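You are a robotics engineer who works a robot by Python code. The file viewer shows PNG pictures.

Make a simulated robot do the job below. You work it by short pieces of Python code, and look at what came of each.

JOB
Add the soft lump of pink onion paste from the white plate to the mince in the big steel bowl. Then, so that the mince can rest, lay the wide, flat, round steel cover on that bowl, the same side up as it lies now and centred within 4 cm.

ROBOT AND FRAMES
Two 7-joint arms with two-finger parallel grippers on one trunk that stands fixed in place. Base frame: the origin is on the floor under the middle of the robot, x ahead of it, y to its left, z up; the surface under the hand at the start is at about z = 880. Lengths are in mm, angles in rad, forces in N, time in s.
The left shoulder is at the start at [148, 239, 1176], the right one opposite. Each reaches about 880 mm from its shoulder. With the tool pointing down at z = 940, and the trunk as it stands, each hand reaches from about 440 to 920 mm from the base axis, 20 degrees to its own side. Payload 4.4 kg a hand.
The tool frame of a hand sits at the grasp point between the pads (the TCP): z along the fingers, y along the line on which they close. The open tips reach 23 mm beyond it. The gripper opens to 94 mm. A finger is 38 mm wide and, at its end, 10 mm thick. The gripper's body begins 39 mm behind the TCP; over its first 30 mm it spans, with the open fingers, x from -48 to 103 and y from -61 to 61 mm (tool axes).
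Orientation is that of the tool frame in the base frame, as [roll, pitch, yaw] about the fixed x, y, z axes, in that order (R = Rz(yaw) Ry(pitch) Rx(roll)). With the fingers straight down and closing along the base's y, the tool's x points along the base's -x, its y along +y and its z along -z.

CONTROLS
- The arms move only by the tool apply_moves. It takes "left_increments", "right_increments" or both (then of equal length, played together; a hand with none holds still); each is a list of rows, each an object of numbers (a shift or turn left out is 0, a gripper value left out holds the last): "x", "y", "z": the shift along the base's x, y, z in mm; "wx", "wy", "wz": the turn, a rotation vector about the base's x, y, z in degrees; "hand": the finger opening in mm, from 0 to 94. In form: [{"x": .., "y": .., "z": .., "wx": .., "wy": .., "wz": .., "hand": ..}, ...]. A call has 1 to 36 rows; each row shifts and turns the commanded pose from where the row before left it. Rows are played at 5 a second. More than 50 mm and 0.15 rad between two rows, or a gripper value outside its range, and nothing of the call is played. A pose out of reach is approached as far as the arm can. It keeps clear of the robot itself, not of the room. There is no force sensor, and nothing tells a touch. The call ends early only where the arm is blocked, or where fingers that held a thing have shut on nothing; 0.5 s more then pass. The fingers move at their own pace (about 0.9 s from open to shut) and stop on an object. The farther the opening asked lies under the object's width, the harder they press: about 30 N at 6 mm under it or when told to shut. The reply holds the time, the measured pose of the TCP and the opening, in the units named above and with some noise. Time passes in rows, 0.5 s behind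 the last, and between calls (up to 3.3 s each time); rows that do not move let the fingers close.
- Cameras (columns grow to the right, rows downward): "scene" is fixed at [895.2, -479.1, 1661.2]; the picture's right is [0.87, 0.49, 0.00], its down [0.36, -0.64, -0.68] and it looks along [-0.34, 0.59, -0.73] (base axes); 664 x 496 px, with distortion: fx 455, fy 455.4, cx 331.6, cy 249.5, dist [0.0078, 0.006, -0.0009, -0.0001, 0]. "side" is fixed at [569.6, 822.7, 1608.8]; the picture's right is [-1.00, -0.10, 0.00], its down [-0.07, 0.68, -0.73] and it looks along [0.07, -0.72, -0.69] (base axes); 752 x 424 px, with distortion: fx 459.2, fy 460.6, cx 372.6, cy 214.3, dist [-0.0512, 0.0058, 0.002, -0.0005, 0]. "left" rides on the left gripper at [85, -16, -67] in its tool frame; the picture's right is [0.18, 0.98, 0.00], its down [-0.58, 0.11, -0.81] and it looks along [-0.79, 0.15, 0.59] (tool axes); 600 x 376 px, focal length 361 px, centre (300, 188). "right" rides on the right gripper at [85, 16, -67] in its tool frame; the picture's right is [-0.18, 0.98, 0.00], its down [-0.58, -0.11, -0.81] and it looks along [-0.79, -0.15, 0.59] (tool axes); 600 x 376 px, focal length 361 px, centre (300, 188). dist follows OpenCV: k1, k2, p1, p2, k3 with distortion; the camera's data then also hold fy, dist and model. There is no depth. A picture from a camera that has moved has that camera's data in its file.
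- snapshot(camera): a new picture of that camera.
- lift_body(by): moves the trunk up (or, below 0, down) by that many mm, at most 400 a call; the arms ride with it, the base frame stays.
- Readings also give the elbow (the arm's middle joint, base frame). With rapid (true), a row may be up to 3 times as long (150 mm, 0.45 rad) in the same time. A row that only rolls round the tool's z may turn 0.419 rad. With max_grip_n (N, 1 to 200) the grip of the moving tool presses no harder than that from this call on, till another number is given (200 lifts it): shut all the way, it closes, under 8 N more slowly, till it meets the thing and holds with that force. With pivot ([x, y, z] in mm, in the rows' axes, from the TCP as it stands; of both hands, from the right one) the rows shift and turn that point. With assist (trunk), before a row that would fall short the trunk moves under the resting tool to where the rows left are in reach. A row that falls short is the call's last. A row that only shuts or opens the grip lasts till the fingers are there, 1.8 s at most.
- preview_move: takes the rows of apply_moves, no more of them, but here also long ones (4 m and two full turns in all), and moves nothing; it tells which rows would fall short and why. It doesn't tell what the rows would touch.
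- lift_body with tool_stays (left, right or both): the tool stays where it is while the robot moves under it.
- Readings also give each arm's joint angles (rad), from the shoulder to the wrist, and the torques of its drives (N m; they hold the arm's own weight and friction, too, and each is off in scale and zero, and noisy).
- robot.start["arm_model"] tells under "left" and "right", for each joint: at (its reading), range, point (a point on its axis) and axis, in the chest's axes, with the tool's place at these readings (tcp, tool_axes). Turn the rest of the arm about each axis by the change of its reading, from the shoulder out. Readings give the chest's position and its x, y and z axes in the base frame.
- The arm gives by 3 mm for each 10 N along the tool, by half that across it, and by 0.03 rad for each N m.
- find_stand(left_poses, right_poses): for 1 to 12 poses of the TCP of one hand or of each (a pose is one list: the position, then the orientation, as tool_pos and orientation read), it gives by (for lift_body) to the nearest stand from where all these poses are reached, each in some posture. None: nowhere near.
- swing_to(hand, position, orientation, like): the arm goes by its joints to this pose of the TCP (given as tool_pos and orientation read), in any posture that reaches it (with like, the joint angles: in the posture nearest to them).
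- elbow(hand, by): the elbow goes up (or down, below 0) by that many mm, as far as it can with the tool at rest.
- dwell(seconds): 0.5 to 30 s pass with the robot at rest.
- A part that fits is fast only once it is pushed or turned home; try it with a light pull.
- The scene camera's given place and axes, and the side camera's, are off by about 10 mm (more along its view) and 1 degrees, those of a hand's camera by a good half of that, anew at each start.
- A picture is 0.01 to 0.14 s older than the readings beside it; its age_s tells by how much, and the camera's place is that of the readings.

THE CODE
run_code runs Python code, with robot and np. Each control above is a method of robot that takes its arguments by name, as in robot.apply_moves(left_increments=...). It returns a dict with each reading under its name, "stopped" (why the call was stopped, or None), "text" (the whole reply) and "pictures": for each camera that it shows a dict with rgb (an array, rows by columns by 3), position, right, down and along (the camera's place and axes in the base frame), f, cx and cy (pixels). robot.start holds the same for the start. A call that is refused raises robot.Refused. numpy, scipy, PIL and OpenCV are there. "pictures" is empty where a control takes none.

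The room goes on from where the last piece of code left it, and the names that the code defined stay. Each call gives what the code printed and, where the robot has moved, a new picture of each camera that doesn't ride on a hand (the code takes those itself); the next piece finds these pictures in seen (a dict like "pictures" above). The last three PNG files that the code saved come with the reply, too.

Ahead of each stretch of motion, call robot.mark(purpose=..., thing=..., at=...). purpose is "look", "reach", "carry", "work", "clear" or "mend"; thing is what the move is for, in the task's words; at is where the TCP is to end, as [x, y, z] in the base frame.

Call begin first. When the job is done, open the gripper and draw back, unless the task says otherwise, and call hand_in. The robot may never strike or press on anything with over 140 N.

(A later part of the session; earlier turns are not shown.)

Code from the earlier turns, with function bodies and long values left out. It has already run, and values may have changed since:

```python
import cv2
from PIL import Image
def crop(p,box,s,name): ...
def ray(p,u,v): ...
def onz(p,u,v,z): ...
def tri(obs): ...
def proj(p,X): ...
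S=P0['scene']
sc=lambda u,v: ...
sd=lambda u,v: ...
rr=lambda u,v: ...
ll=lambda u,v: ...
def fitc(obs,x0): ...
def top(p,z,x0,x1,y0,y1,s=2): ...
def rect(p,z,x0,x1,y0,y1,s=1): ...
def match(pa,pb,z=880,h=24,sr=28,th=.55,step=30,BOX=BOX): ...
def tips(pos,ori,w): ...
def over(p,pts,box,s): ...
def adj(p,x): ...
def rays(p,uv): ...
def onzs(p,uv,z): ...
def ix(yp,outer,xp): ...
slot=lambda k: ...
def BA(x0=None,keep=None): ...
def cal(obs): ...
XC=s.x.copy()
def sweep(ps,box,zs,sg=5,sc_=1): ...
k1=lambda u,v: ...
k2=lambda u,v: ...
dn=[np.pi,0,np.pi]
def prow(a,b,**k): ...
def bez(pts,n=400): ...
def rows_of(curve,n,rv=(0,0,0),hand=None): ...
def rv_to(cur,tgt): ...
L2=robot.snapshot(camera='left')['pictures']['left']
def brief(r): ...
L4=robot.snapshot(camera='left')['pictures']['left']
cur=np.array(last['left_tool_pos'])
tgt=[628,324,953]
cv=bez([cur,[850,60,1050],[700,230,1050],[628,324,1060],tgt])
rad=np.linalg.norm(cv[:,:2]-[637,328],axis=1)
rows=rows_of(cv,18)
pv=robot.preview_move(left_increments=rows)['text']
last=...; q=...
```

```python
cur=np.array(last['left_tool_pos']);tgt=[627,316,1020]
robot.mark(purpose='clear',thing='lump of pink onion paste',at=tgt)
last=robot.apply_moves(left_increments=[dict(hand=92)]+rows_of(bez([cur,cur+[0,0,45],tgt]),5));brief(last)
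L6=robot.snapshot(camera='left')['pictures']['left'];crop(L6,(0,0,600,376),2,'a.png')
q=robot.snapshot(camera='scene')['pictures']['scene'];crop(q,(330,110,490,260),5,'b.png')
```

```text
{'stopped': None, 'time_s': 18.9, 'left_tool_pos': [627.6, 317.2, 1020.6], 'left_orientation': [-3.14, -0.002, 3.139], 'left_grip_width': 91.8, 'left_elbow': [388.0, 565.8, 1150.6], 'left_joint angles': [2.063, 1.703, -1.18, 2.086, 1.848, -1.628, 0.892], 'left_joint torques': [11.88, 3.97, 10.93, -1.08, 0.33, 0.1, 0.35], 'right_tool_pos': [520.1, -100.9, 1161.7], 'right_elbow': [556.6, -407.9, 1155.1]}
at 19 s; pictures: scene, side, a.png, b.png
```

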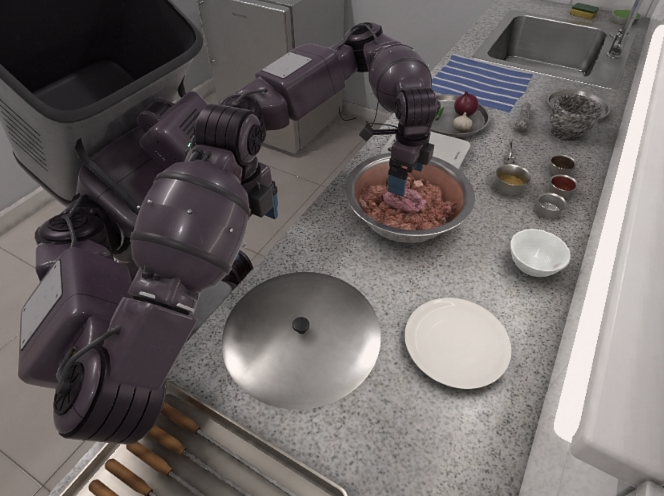

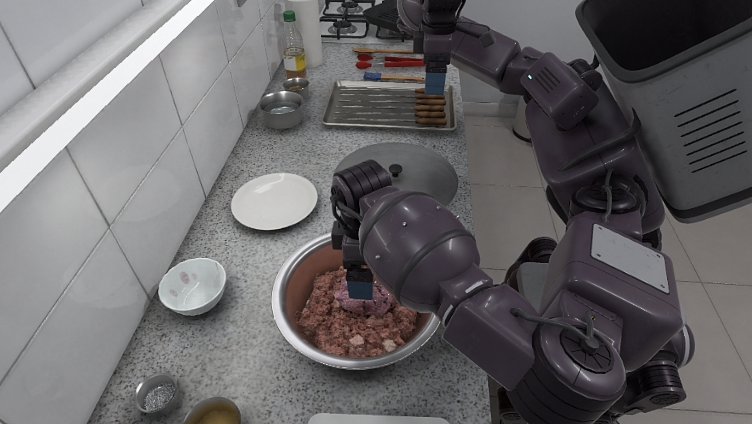

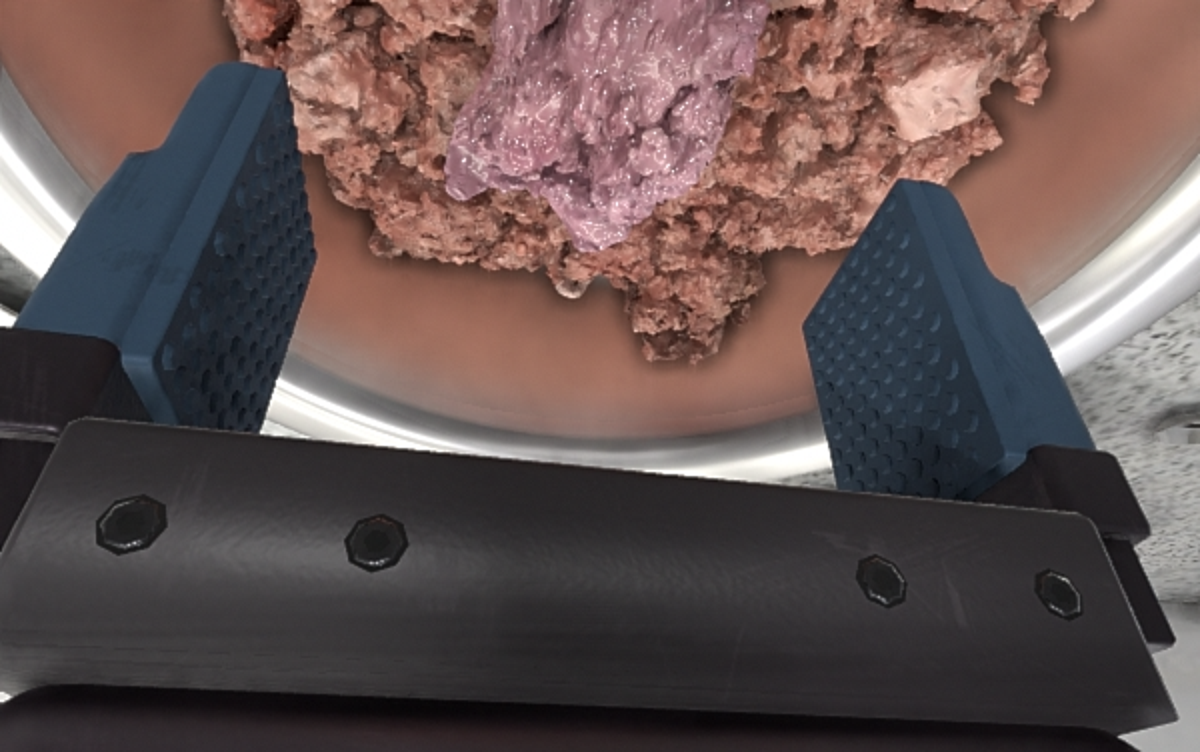

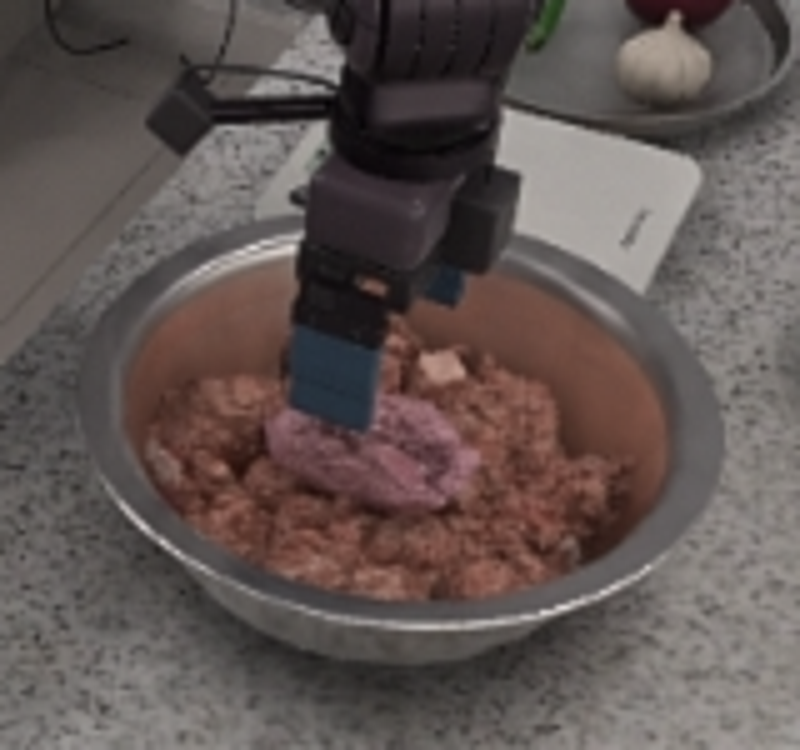

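```python
cur=np.array(last['left_tool_pos']);rc=np.array(last['right_tool_pos'])
cv=bez([cur,[615,150,1035],[596,-87,1040],[596,-87,955]])
rows=rows_of(cv,15,rv_to(last['left_orientation'],dn),hand={4:64})
rrows=rows_of(bez([rc,[545,-320,1150]]),9)+[{}]*6
pv=robot.preview_move(left_increments=rows+[dict(z=-39),dict(z=120),dict(x=41,y=415),dict(z=-35)],right_increments=rrows+[{}]*4)['text'];print(pv)
if 'fall short' not in pv:
    robot.mark(purpose='reach',thing='steel cover',at=[596,-87,916])
    last=robot.apply_moves(left_increments=rows,right_increments=rrows,max_grip_n=200);brief(last)
    L7=robot.snapshot(camera='left')['pictures']['left'];crop(L7,(0,0,600,376),2,'a.png')
    Image.fromarray(top(adj(L7,XC[18:24]),909,540,660,-150,-30,5)).save('b.png')
```

```text
every row is in reach
{'stopped': None, 'time_s': 22.2, 'left_tool_pos': [597.8, -87.6, 954.2], 'left_orientation': [-3.14, -0.002, 3.139], 'left_grip_width': 64.5, 'left_elbow': [609.4, 260.5, 1111.2], 'left_joint angles': [2.243, 0.646, -1.319, 1.838, 1.674, -1.573, 1.686], 'left_joint torques': [22.21, 4.71, 12.35, 1.42, 0.35, 0.13, 0.33], 'right_tool_pos': [545.1, -320.6, 1148.6], 'right_elbow': [351.5, -574.3, 1176.4]}
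at 22 s; pictures: scene, side, a.png, b.png
```

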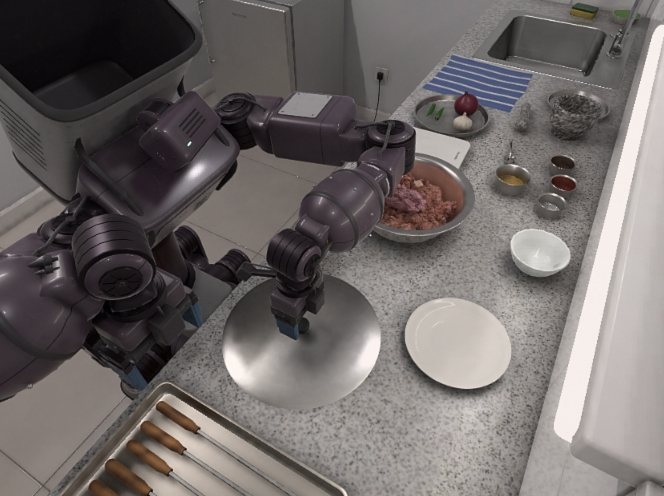

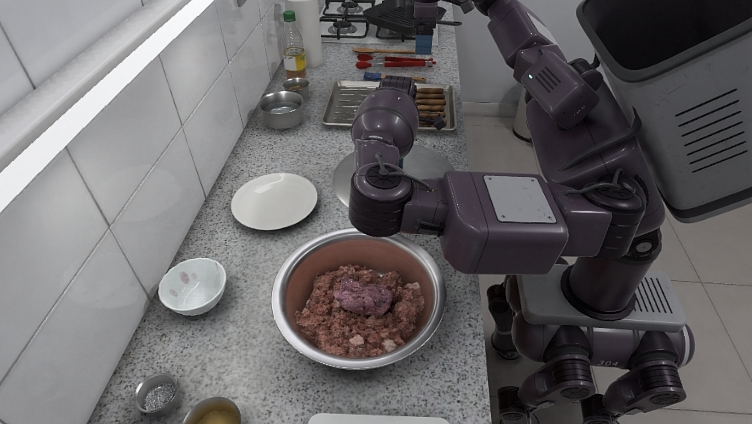

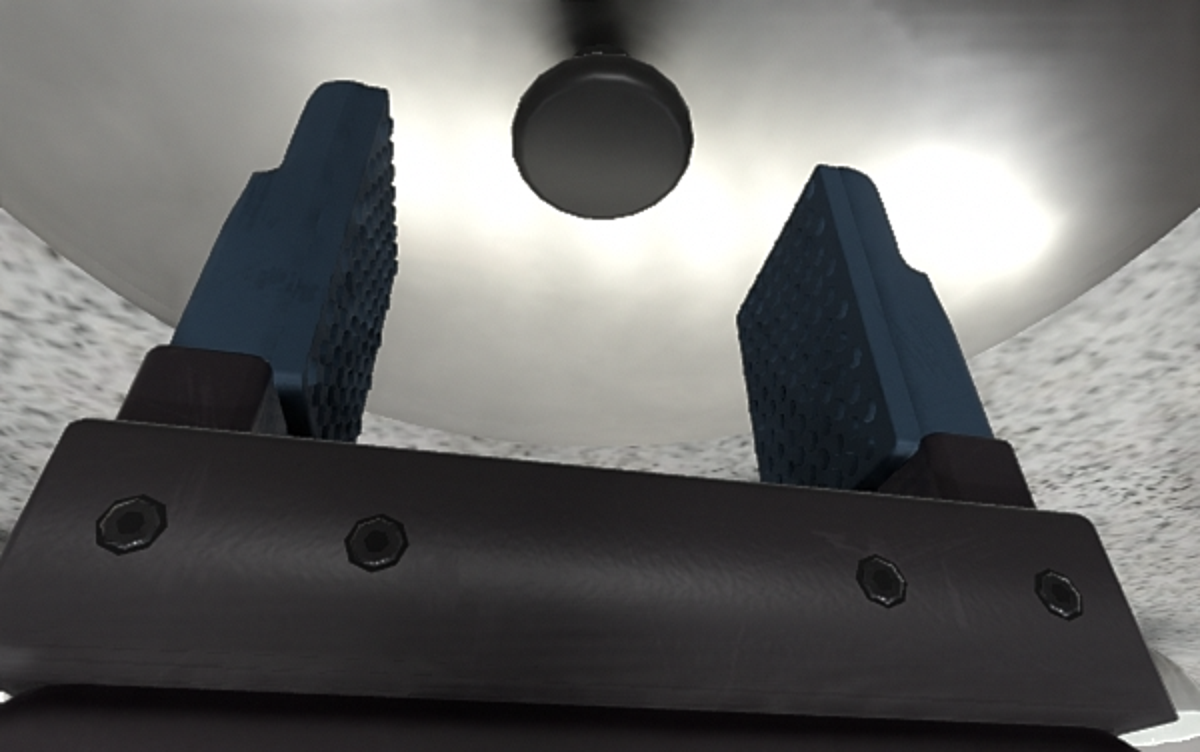

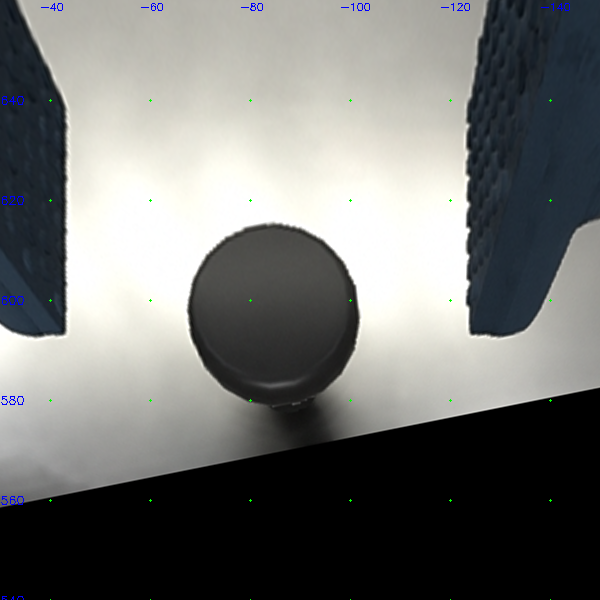

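```python
S2=adj(seen['scene'],XC[:6]);D2=adj(seen['side'],XC[6:12])
Z,Q=sweep([S2,D2],(560,700,270,380),np.arange(900,975,1.),7)
print(np.where(Q>.45,Z,0)[10::10,10::10].astype(int))
th=np.linspace(0,2*np.pi,36,endpoint=False)
ring=lambda x,y,z,r:np.stack([x+r*np.cos(th),y+r*np.sin(th),np.full(36,z)],1)
Image.fromarray(np.hstack([over(S2,ring(637,328,963,150),(330,120,490,280),4.5),over(D2,ring(637,328,963,150),(270,210,450,390),4)])).save('b.png')
cur=np.array(last['left_tool_pos'])
last=robot.apply_moves(left_increments=rows_of(bez([cur,[596.5,-85.7,935],[596.5,-85.7,916]]),4)+[dict(hand=0)]);brief(last)
L8=robot.snapshot(camera='left')['pictures']['left'];crop(L8,(0,0,600,376),2,'a.png')
```

```text
[[909   0   0 915 922   0   0   0 916 916]
 [  0   0   0   0 944 931   0   0   0 916]
 [  0   0   0   0 944   0   0 910   0   0]
 [  0   0 920   0   0   0   0 910 938 938]
 [  0   0   0   0   0 967   0 946 938 938]
 [  0   0   0   0   0   0 948 947 970   0]
 [  0   0   0   0 944   0   0 946 970 956]
 [  0   0   0   0 938   0   0   0 929   0]
 [959   0   0   0 938   0   0   0   0   0]
 [  0   0 914 914 914   0   0   0   0   0]
 [  0   0   0   0   0   0   0   0   0   0]
 [  0   0   0   0   0   0   0 921   0   0]
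 [  0   0   0   0   0   0   0   0   0   0]]
{'stopped': None, 'time_s': 24.5, 'left_tool_pos': [595.5, -85.1, 914.8], 'left_orientation': [-3.14, -0.002, 3.139], 'left_grip_width': 33.0, 'left_elbow': [609.6, 262.7, 1093.2], 'left_joint angles': [2.194, 0.641, -1.368, 1.855, 1.614, -1.52, 1.695], 'left_joint torques': [22.8, 4.5, 11.77, 1.68, 0.28, 0.07, 0.35], 'right_tool_pos': [545.2, -320.6, 1148.4], 'right_elbow': [350.2, -577.2, 1175.8]}
at 25 s; pictures: scene, side, b.png, a.png
```

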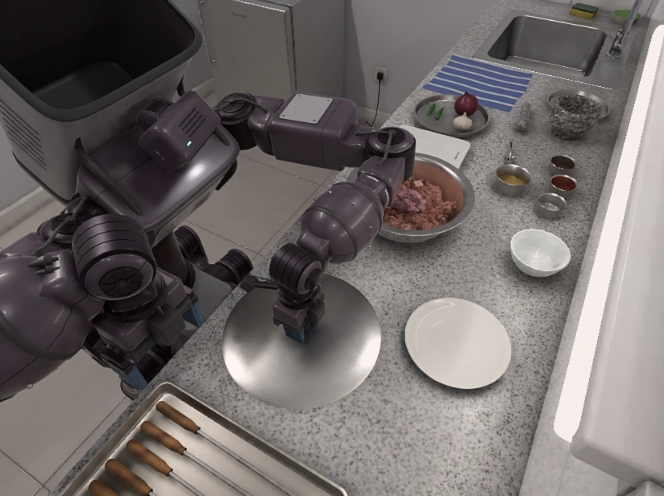

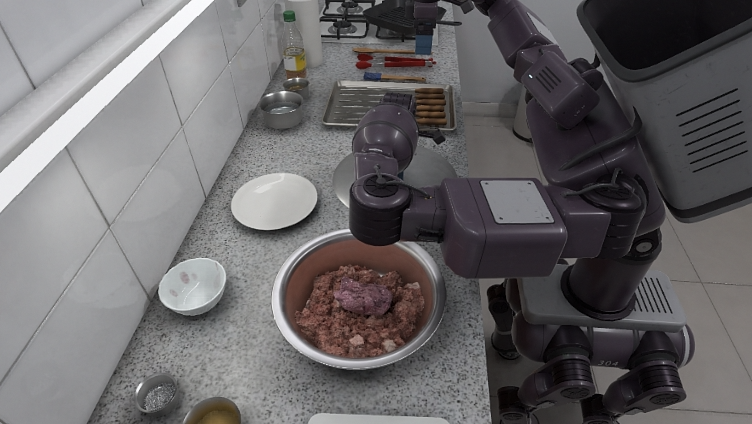

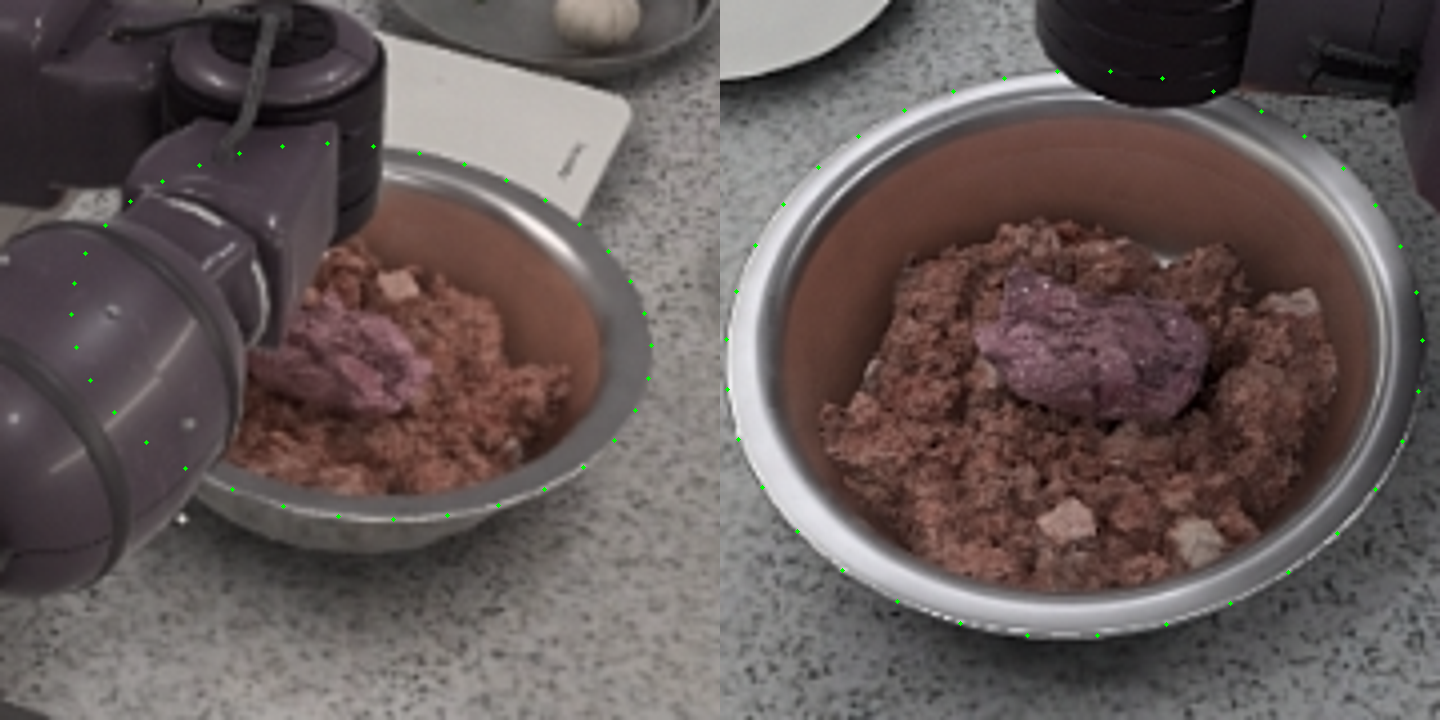

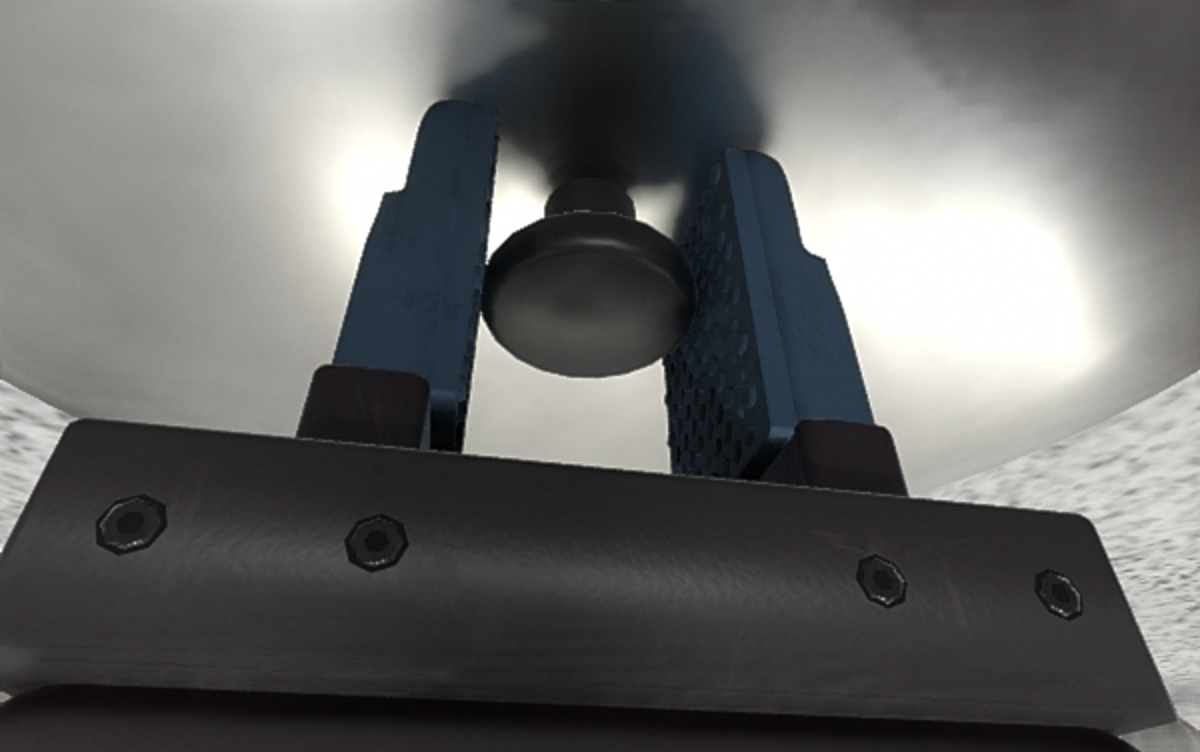

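```python
cur=np.array(last['left_tool_pos']);tgt=[636.5,329,1018]
cv=np.vstack([bez([cur,[cur[0],cur[1],1010],[597,-65,1045],[607,40,1045]]),bez([[607,40,1045],[620,170,1045],[636.5,329,1055],tgt])[1:]])
rad=np.linalg.norm(cv[:,:2]-[637,328],axis=1);print(cv[(rad<330)&(rad>30),2].min())
rows=rows_of(cv,20)
pv=robot.preview_move(left_increments=rows)['text'];print(pv)
if 'fall short' not in pv:
    robot.mark(purpose='carry',thing='steel cover',at=[636.5,329,999])
    last=robot.apply_moves(left_increments=rows);brief(last)
    L9=robot.snapshot(camera='left')['pictures']['left'];crop(L9,(0,0,600,376),2,'a.png')
    S2=adj(robot.snapshot(camera='scene')['pictures']['scene'],XC[:6]);D2=adj(robot.snapshot(camera='side')['pictures']['side'],XC[6:12])
    c=last['left_tool_pos'];rg=ring(c[0]+.5,c[1]-1,c[2]-35,156.5)
    Image.fromarray(np.hstack([over(S2,rg,(330,110,490,270),5),over(D2,rg,(260,190,460,390),4)])).save('b.png')
```

```text
1038.845012639009
every row is in reach
{'stopped': None, 'time_s': 30.3, 'left_tool_pos': [636.4, 329.1, 1019.3], 'left_orientation': [-3.14, -0.002, 3.139], 'left_grip_width': 33.0, 'left_elbow': [384.9, 568.5, 1147.3], 'left_joint angles': [2.019, 1.705, -1.147, 2.049, 1.84, -1.635, 0.85], 'left_joint torques': [13.31, 5.15, 12.15, -0.23, 0.23, 0.08, 0.41], 'right_tool_pos': [545.5, -320.5, 1148.6], 'right_elbow': [349.8, -576.1, 1175.1]}
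at 30 s; pictures: scene, side, a.png, b.png
```

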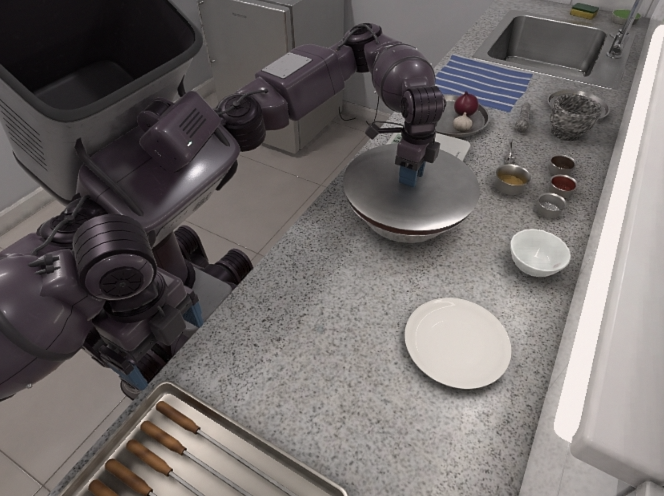

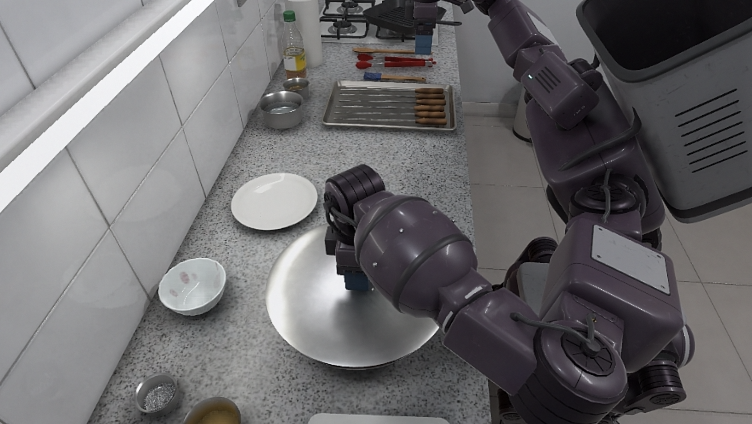

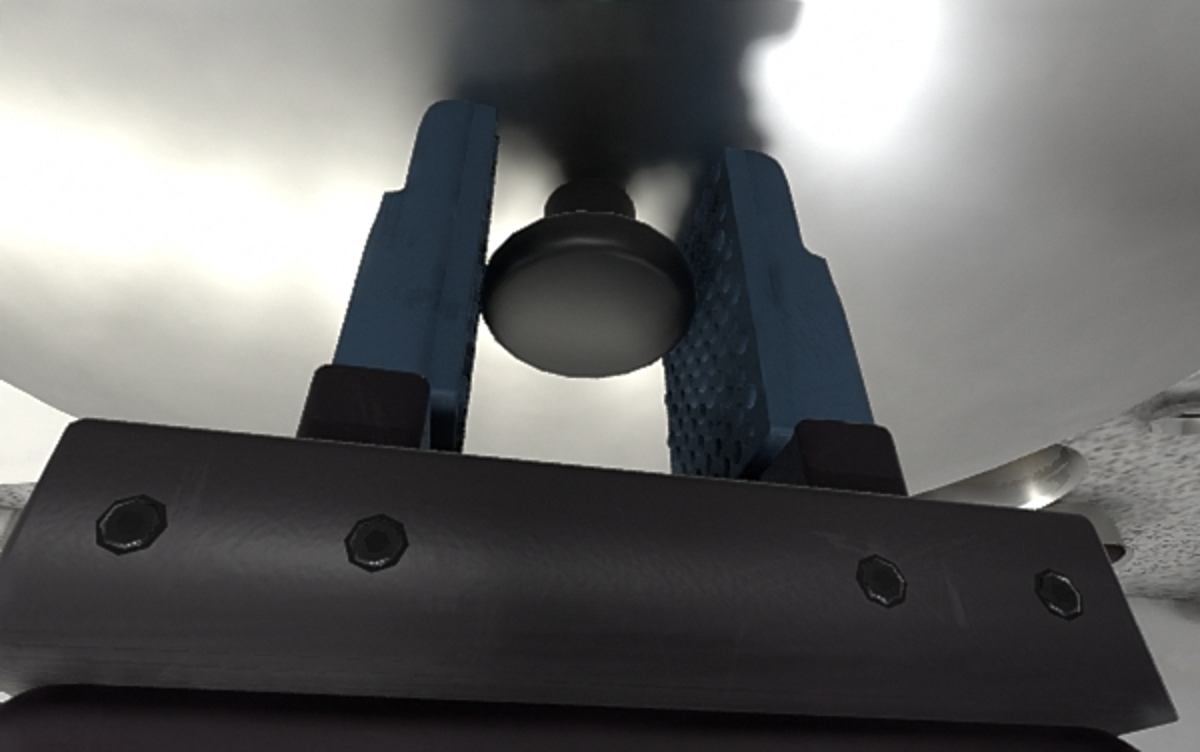

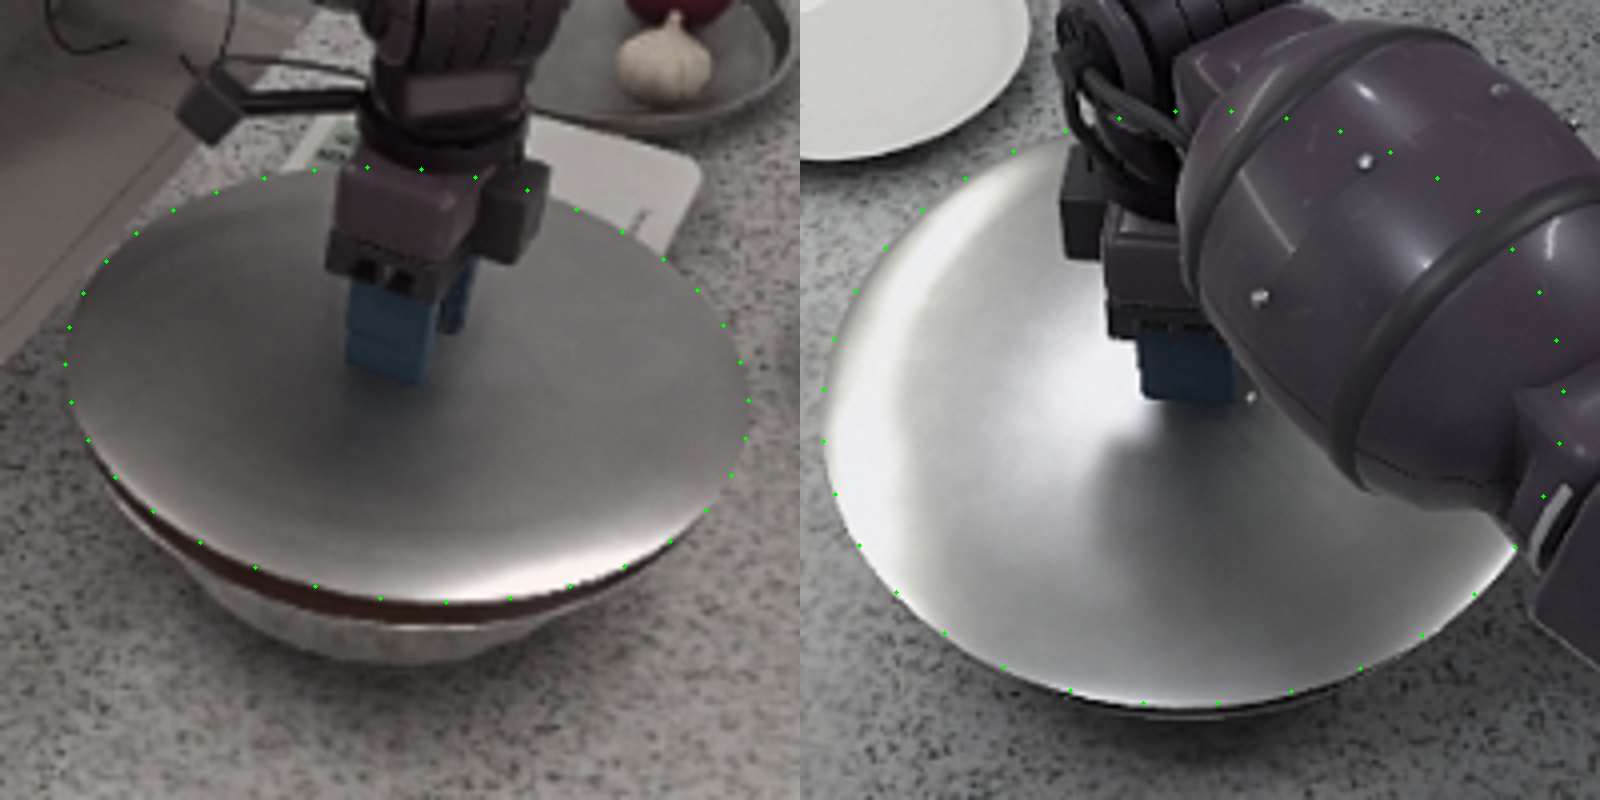

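```python
last=robot.apply_moves(left_increments=[dict(z=-6),dict(z=-7),dict(z=-4.5),dict(z=-2.5)]);brief(last)
L10=robot.snapshot(camera='left')['pictures']['left'];crop(L10,(0,0,600,376),2,'a.png')
S2=adj(robot.snapshot(camera='scene')['pictures']['scene'],XC[:6]);D2=adj(robot.snapshot(camera='side')['pictures']['side'],XC[6:12])
rg=ring(637,328,964,156.5)
Image.fromarray(np.hstack([over(S2,rg,(330,110,490,270),5),over(D2,rg,(260,190,460,390),4)])).save('b.png')
```

```text
{'stopped': None, 'time_s': 31.3, 'left_tool_pos': [635.5, 329.9, 1000.8], 'left_orientation': [-3.14, -0.002, 3.139], 'left_grip_width': 33.0, 'left_elbow': [383.9, 573.3, 1146.9], 'left_joint angles': [1.984, 1.705, -1.157, 2.063, 1.813, -1.595, 0.852], 'left_joint torques': [11.29, 4.5, 10.34, 0.61, 0.51, 0.03, 0.31], 'right_tool_pos': [545.1, -320.6, 1148.8], 'right_elbow': [353.6, -577.3, 1179.0]}
at 31 s; pictures: scene, side, a.png, b.png
```

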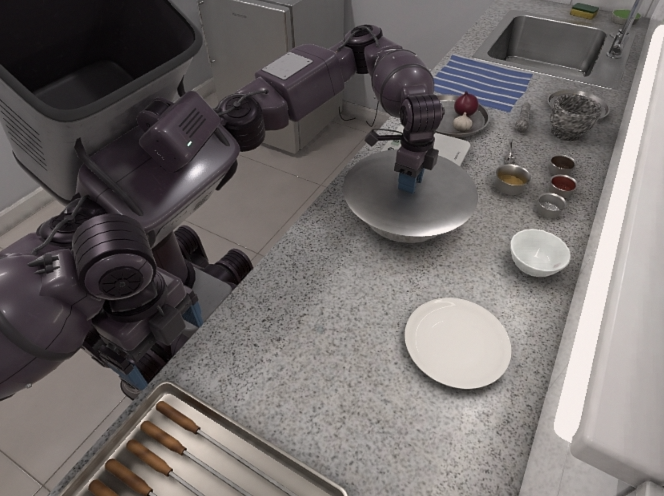

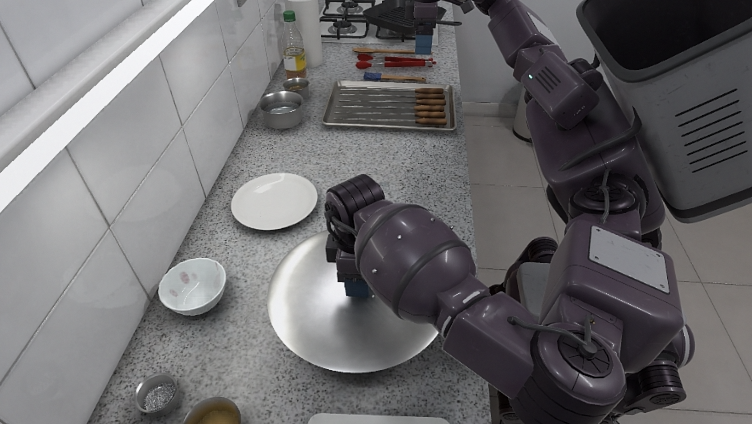

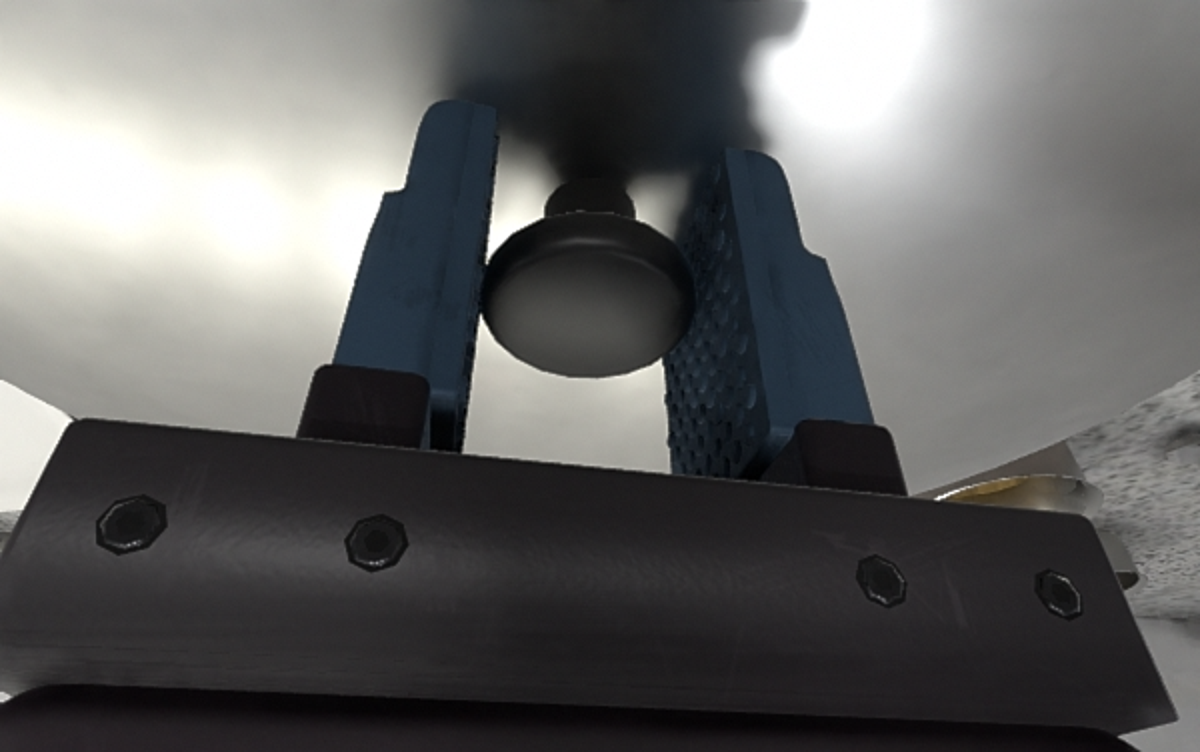

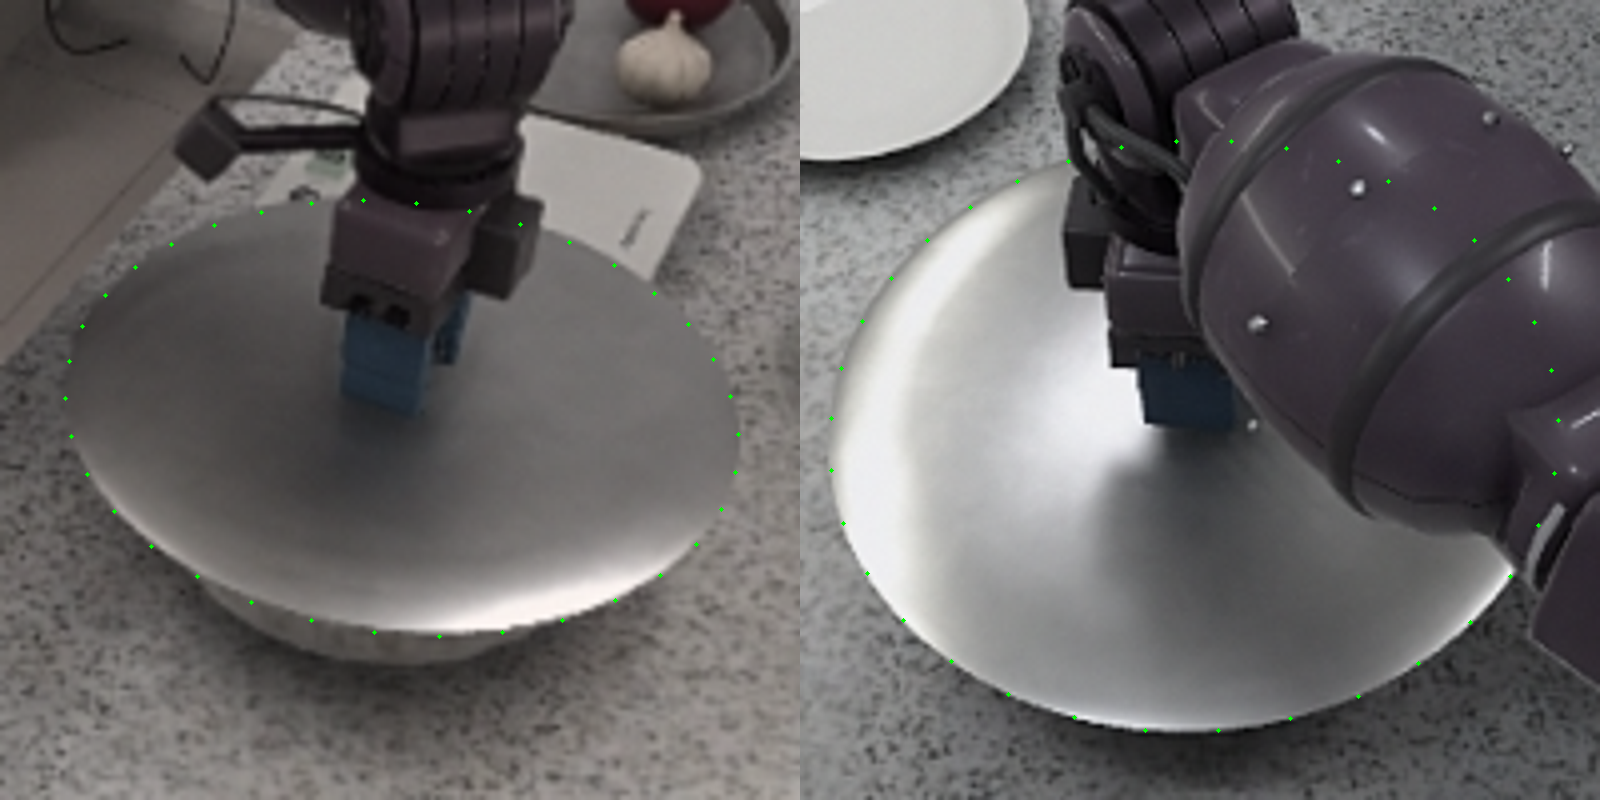

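```python
cur=np.array(last['left_tool_pos']);tgt=[570,370,1150]
rows=[dict(hand=75)]+rows_of(bez([cur,cur+[0,0,70],cur+[0,0,110],tgt]),8)
pv=robot.preview_move(left_increments=rows)['text'];print(pv)
if 'fall short' not in pv:
    robot.mark(purpose='clear',thing='steel cover',at=tgt)
    last=robot.apply_moves(left_increments=rows);brief(last)
    L11=robot.snapshot(camera='left')['pictures']['left'];crop(L11,(0,0,600,376),2,'a.png')
    S2=adj(robot.snapshot(camera='scene')['pictures']['scene'],XC[:6]);D2=adj(robot.snapshot(camera='side')['pictures']['side'],XC[6:12])
    rg=np.vstack([ring(637,328,965,156.5),[[637,328,997]]])
    Image.fromarray(np.hstack([over(S2,rg,(330,110,490,270),5),over(D2,rg,(260,190,460,390),4)])).save('b.png')
    df=np.abs(cv2.GaussianBlur(S2['rgb'].astype(np.float32),(0,0),1)-cv2.GaussianBlur(S['rgb'].astype(np.float32),(0,0),1))
    Image.fromarray(np.clip(df*4,0,255).astype(np.uint8)).save('c.png')
```

```text
every row is in reach
{'stopped': None, 'time_s': 34.1, 'left_tool_pos': [570.9, 368.1, 1147.1], 'left_orientation': [-3.137, 0.002, 3.139], 'left_grip_width': 75.3, 'left_elbow': [328.6, 583.7, 1176.6], 'left_joint angles': [2.203, 1.859, -1.007, 2.035, 2.054, -1.913, 0.808], 'left_joint torques': [8.75, 0.42, 9.83, -1.43, 0.46, -0.06, 0.36], 'right_tool_pos': [545.4, -320.5, 1148.4], 'right_elbow': [353.6, -577.3, 1179.0]}
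at 34 s; pictures: scene, side, a.png, b.png, c.png
```

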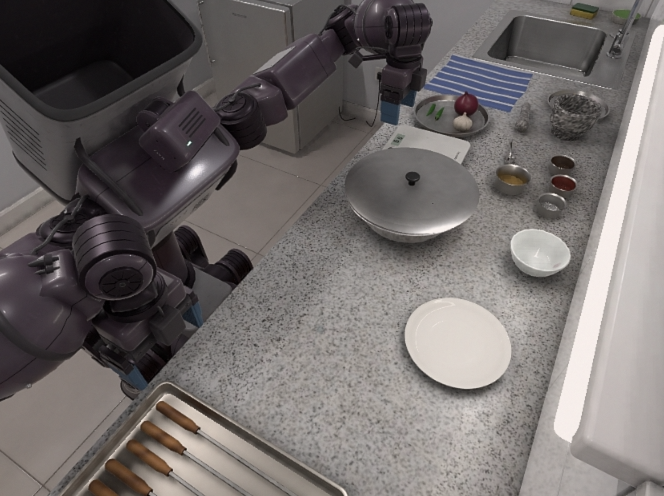

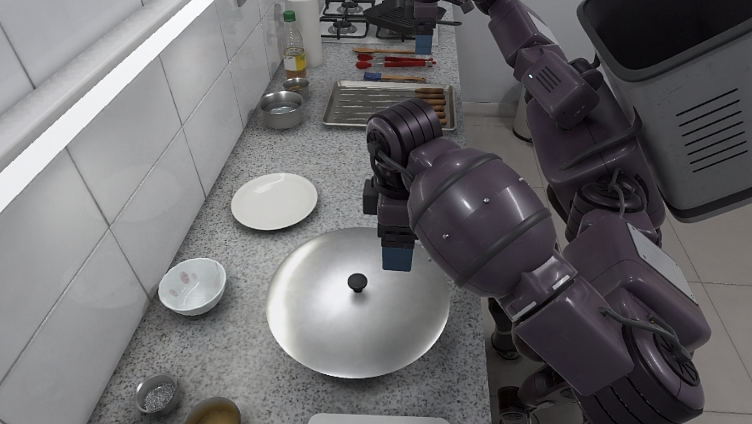

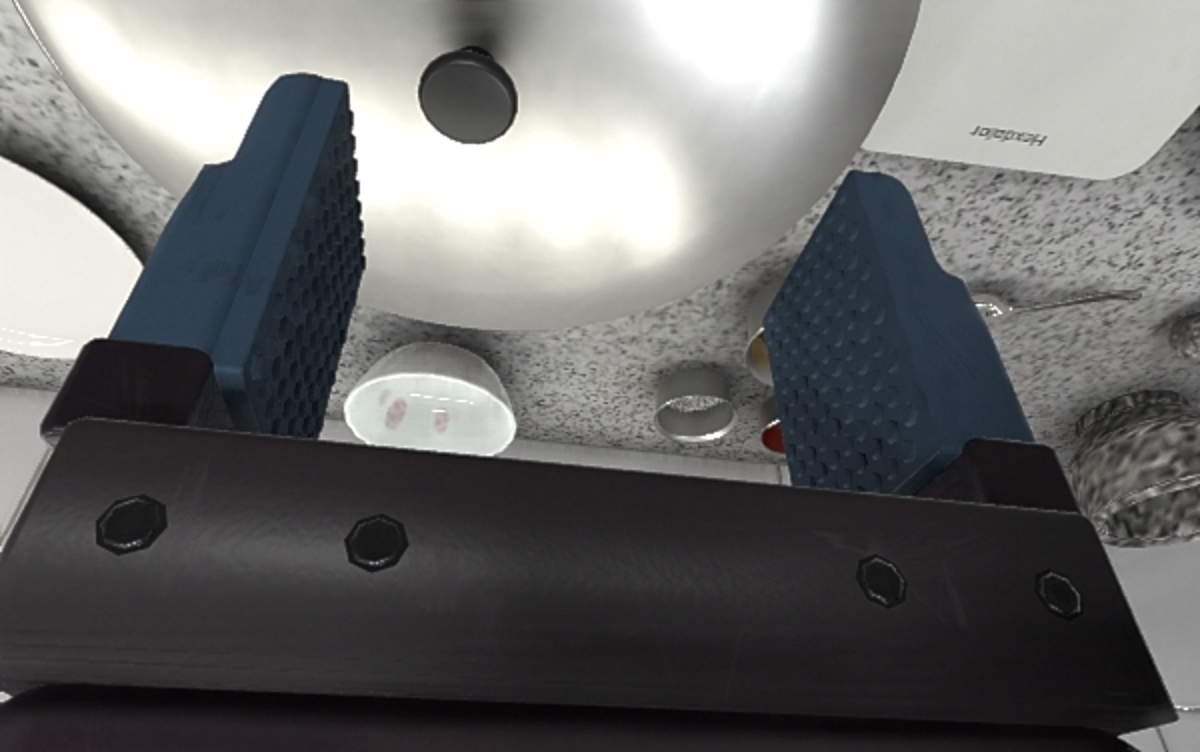

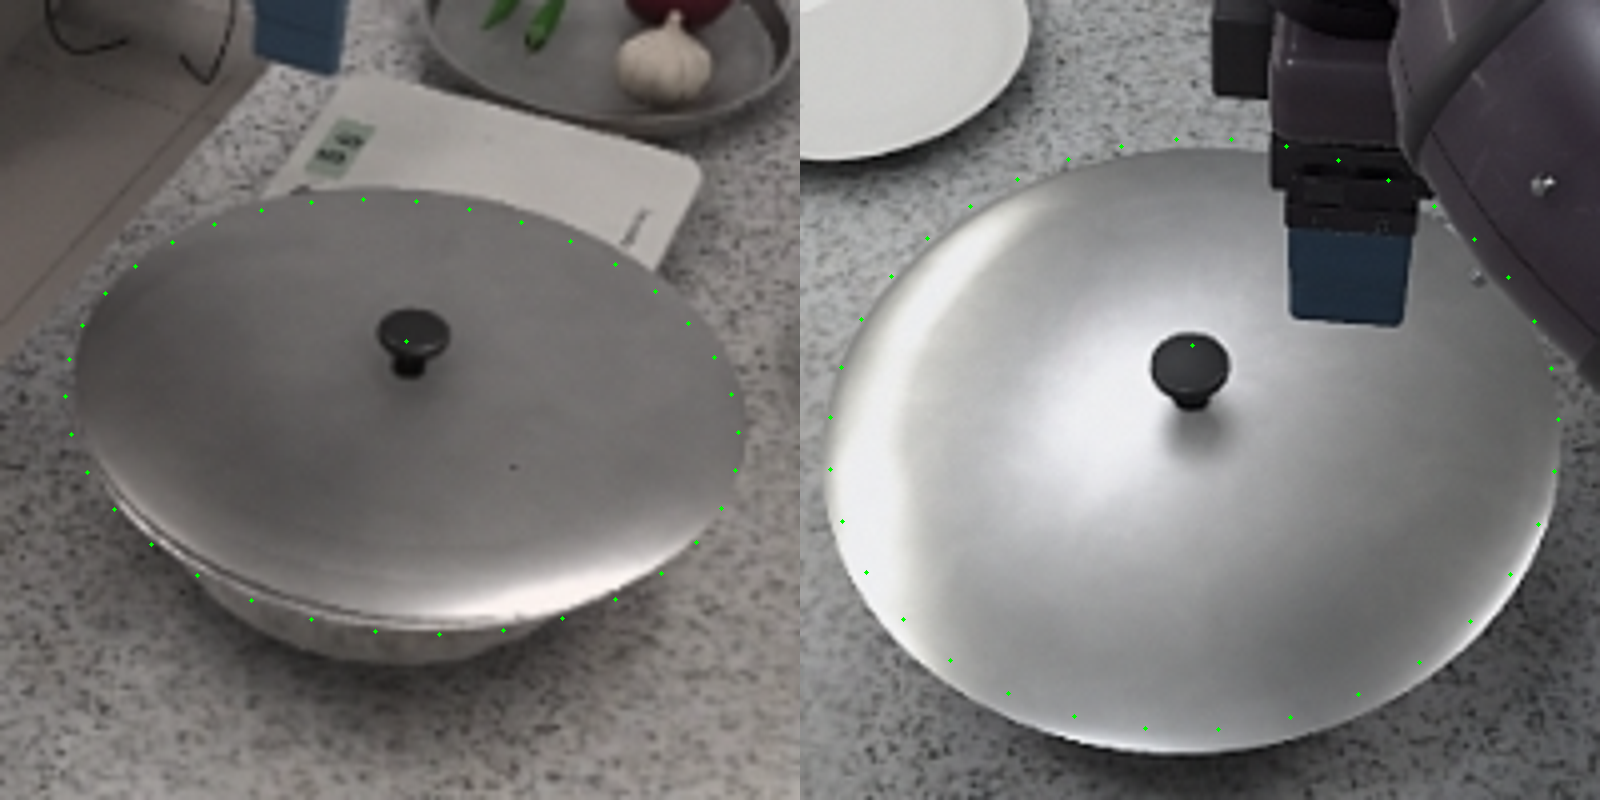

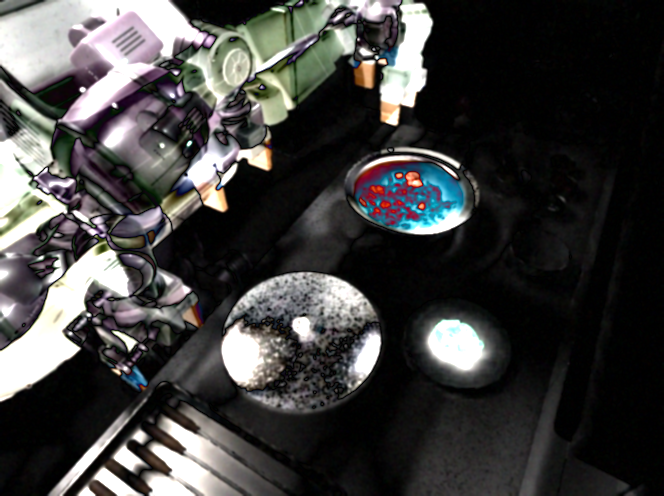

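```python
def knob():
    o=[]
    for n,x in (('scene',XC[:6]),('side',XC[6:12])):
        p=adj(robot.snapshot(camera=n)['pictures'][n],x)
        u,v=proj(p,[637,338,992])[0].round().astype(int)
        g=p['rgb'][v-14:v+15,u-14:u+15].mean(2);yy,xx=np.nonzero(g<.62*np.median(g))
        o.append((p,u-14+xx.mean(),v-14+yy.mean()))
    return tri(o)
print('knob top',tri([(S2,329.5+413/5,109.5+329/5),(D2,259.5+390/4,189.5+362/4)]))
print(knob())
robot.dwell(seconds=1.5)
print(knob())
q=robot.snapshot(camera='scene')['pictures']['scene'];crop(q,(330,110,490,260),6,'b.png')
L12=robot.snapshot(camera='left')['pictures']['left'];crop(L12,(0,0,600,376),2,'a.png')
```

```text
knob top (array([636.6, 337.1, 997.8]), [0.4, 0.4])
(array([636.7, 337.7, 990.7]), [0.1, 0.1])
(array([636.7, 337.6, 990.6]), [0.1, 0.1])
at 36 s; pictures: scene, side, b.png, a.png
```

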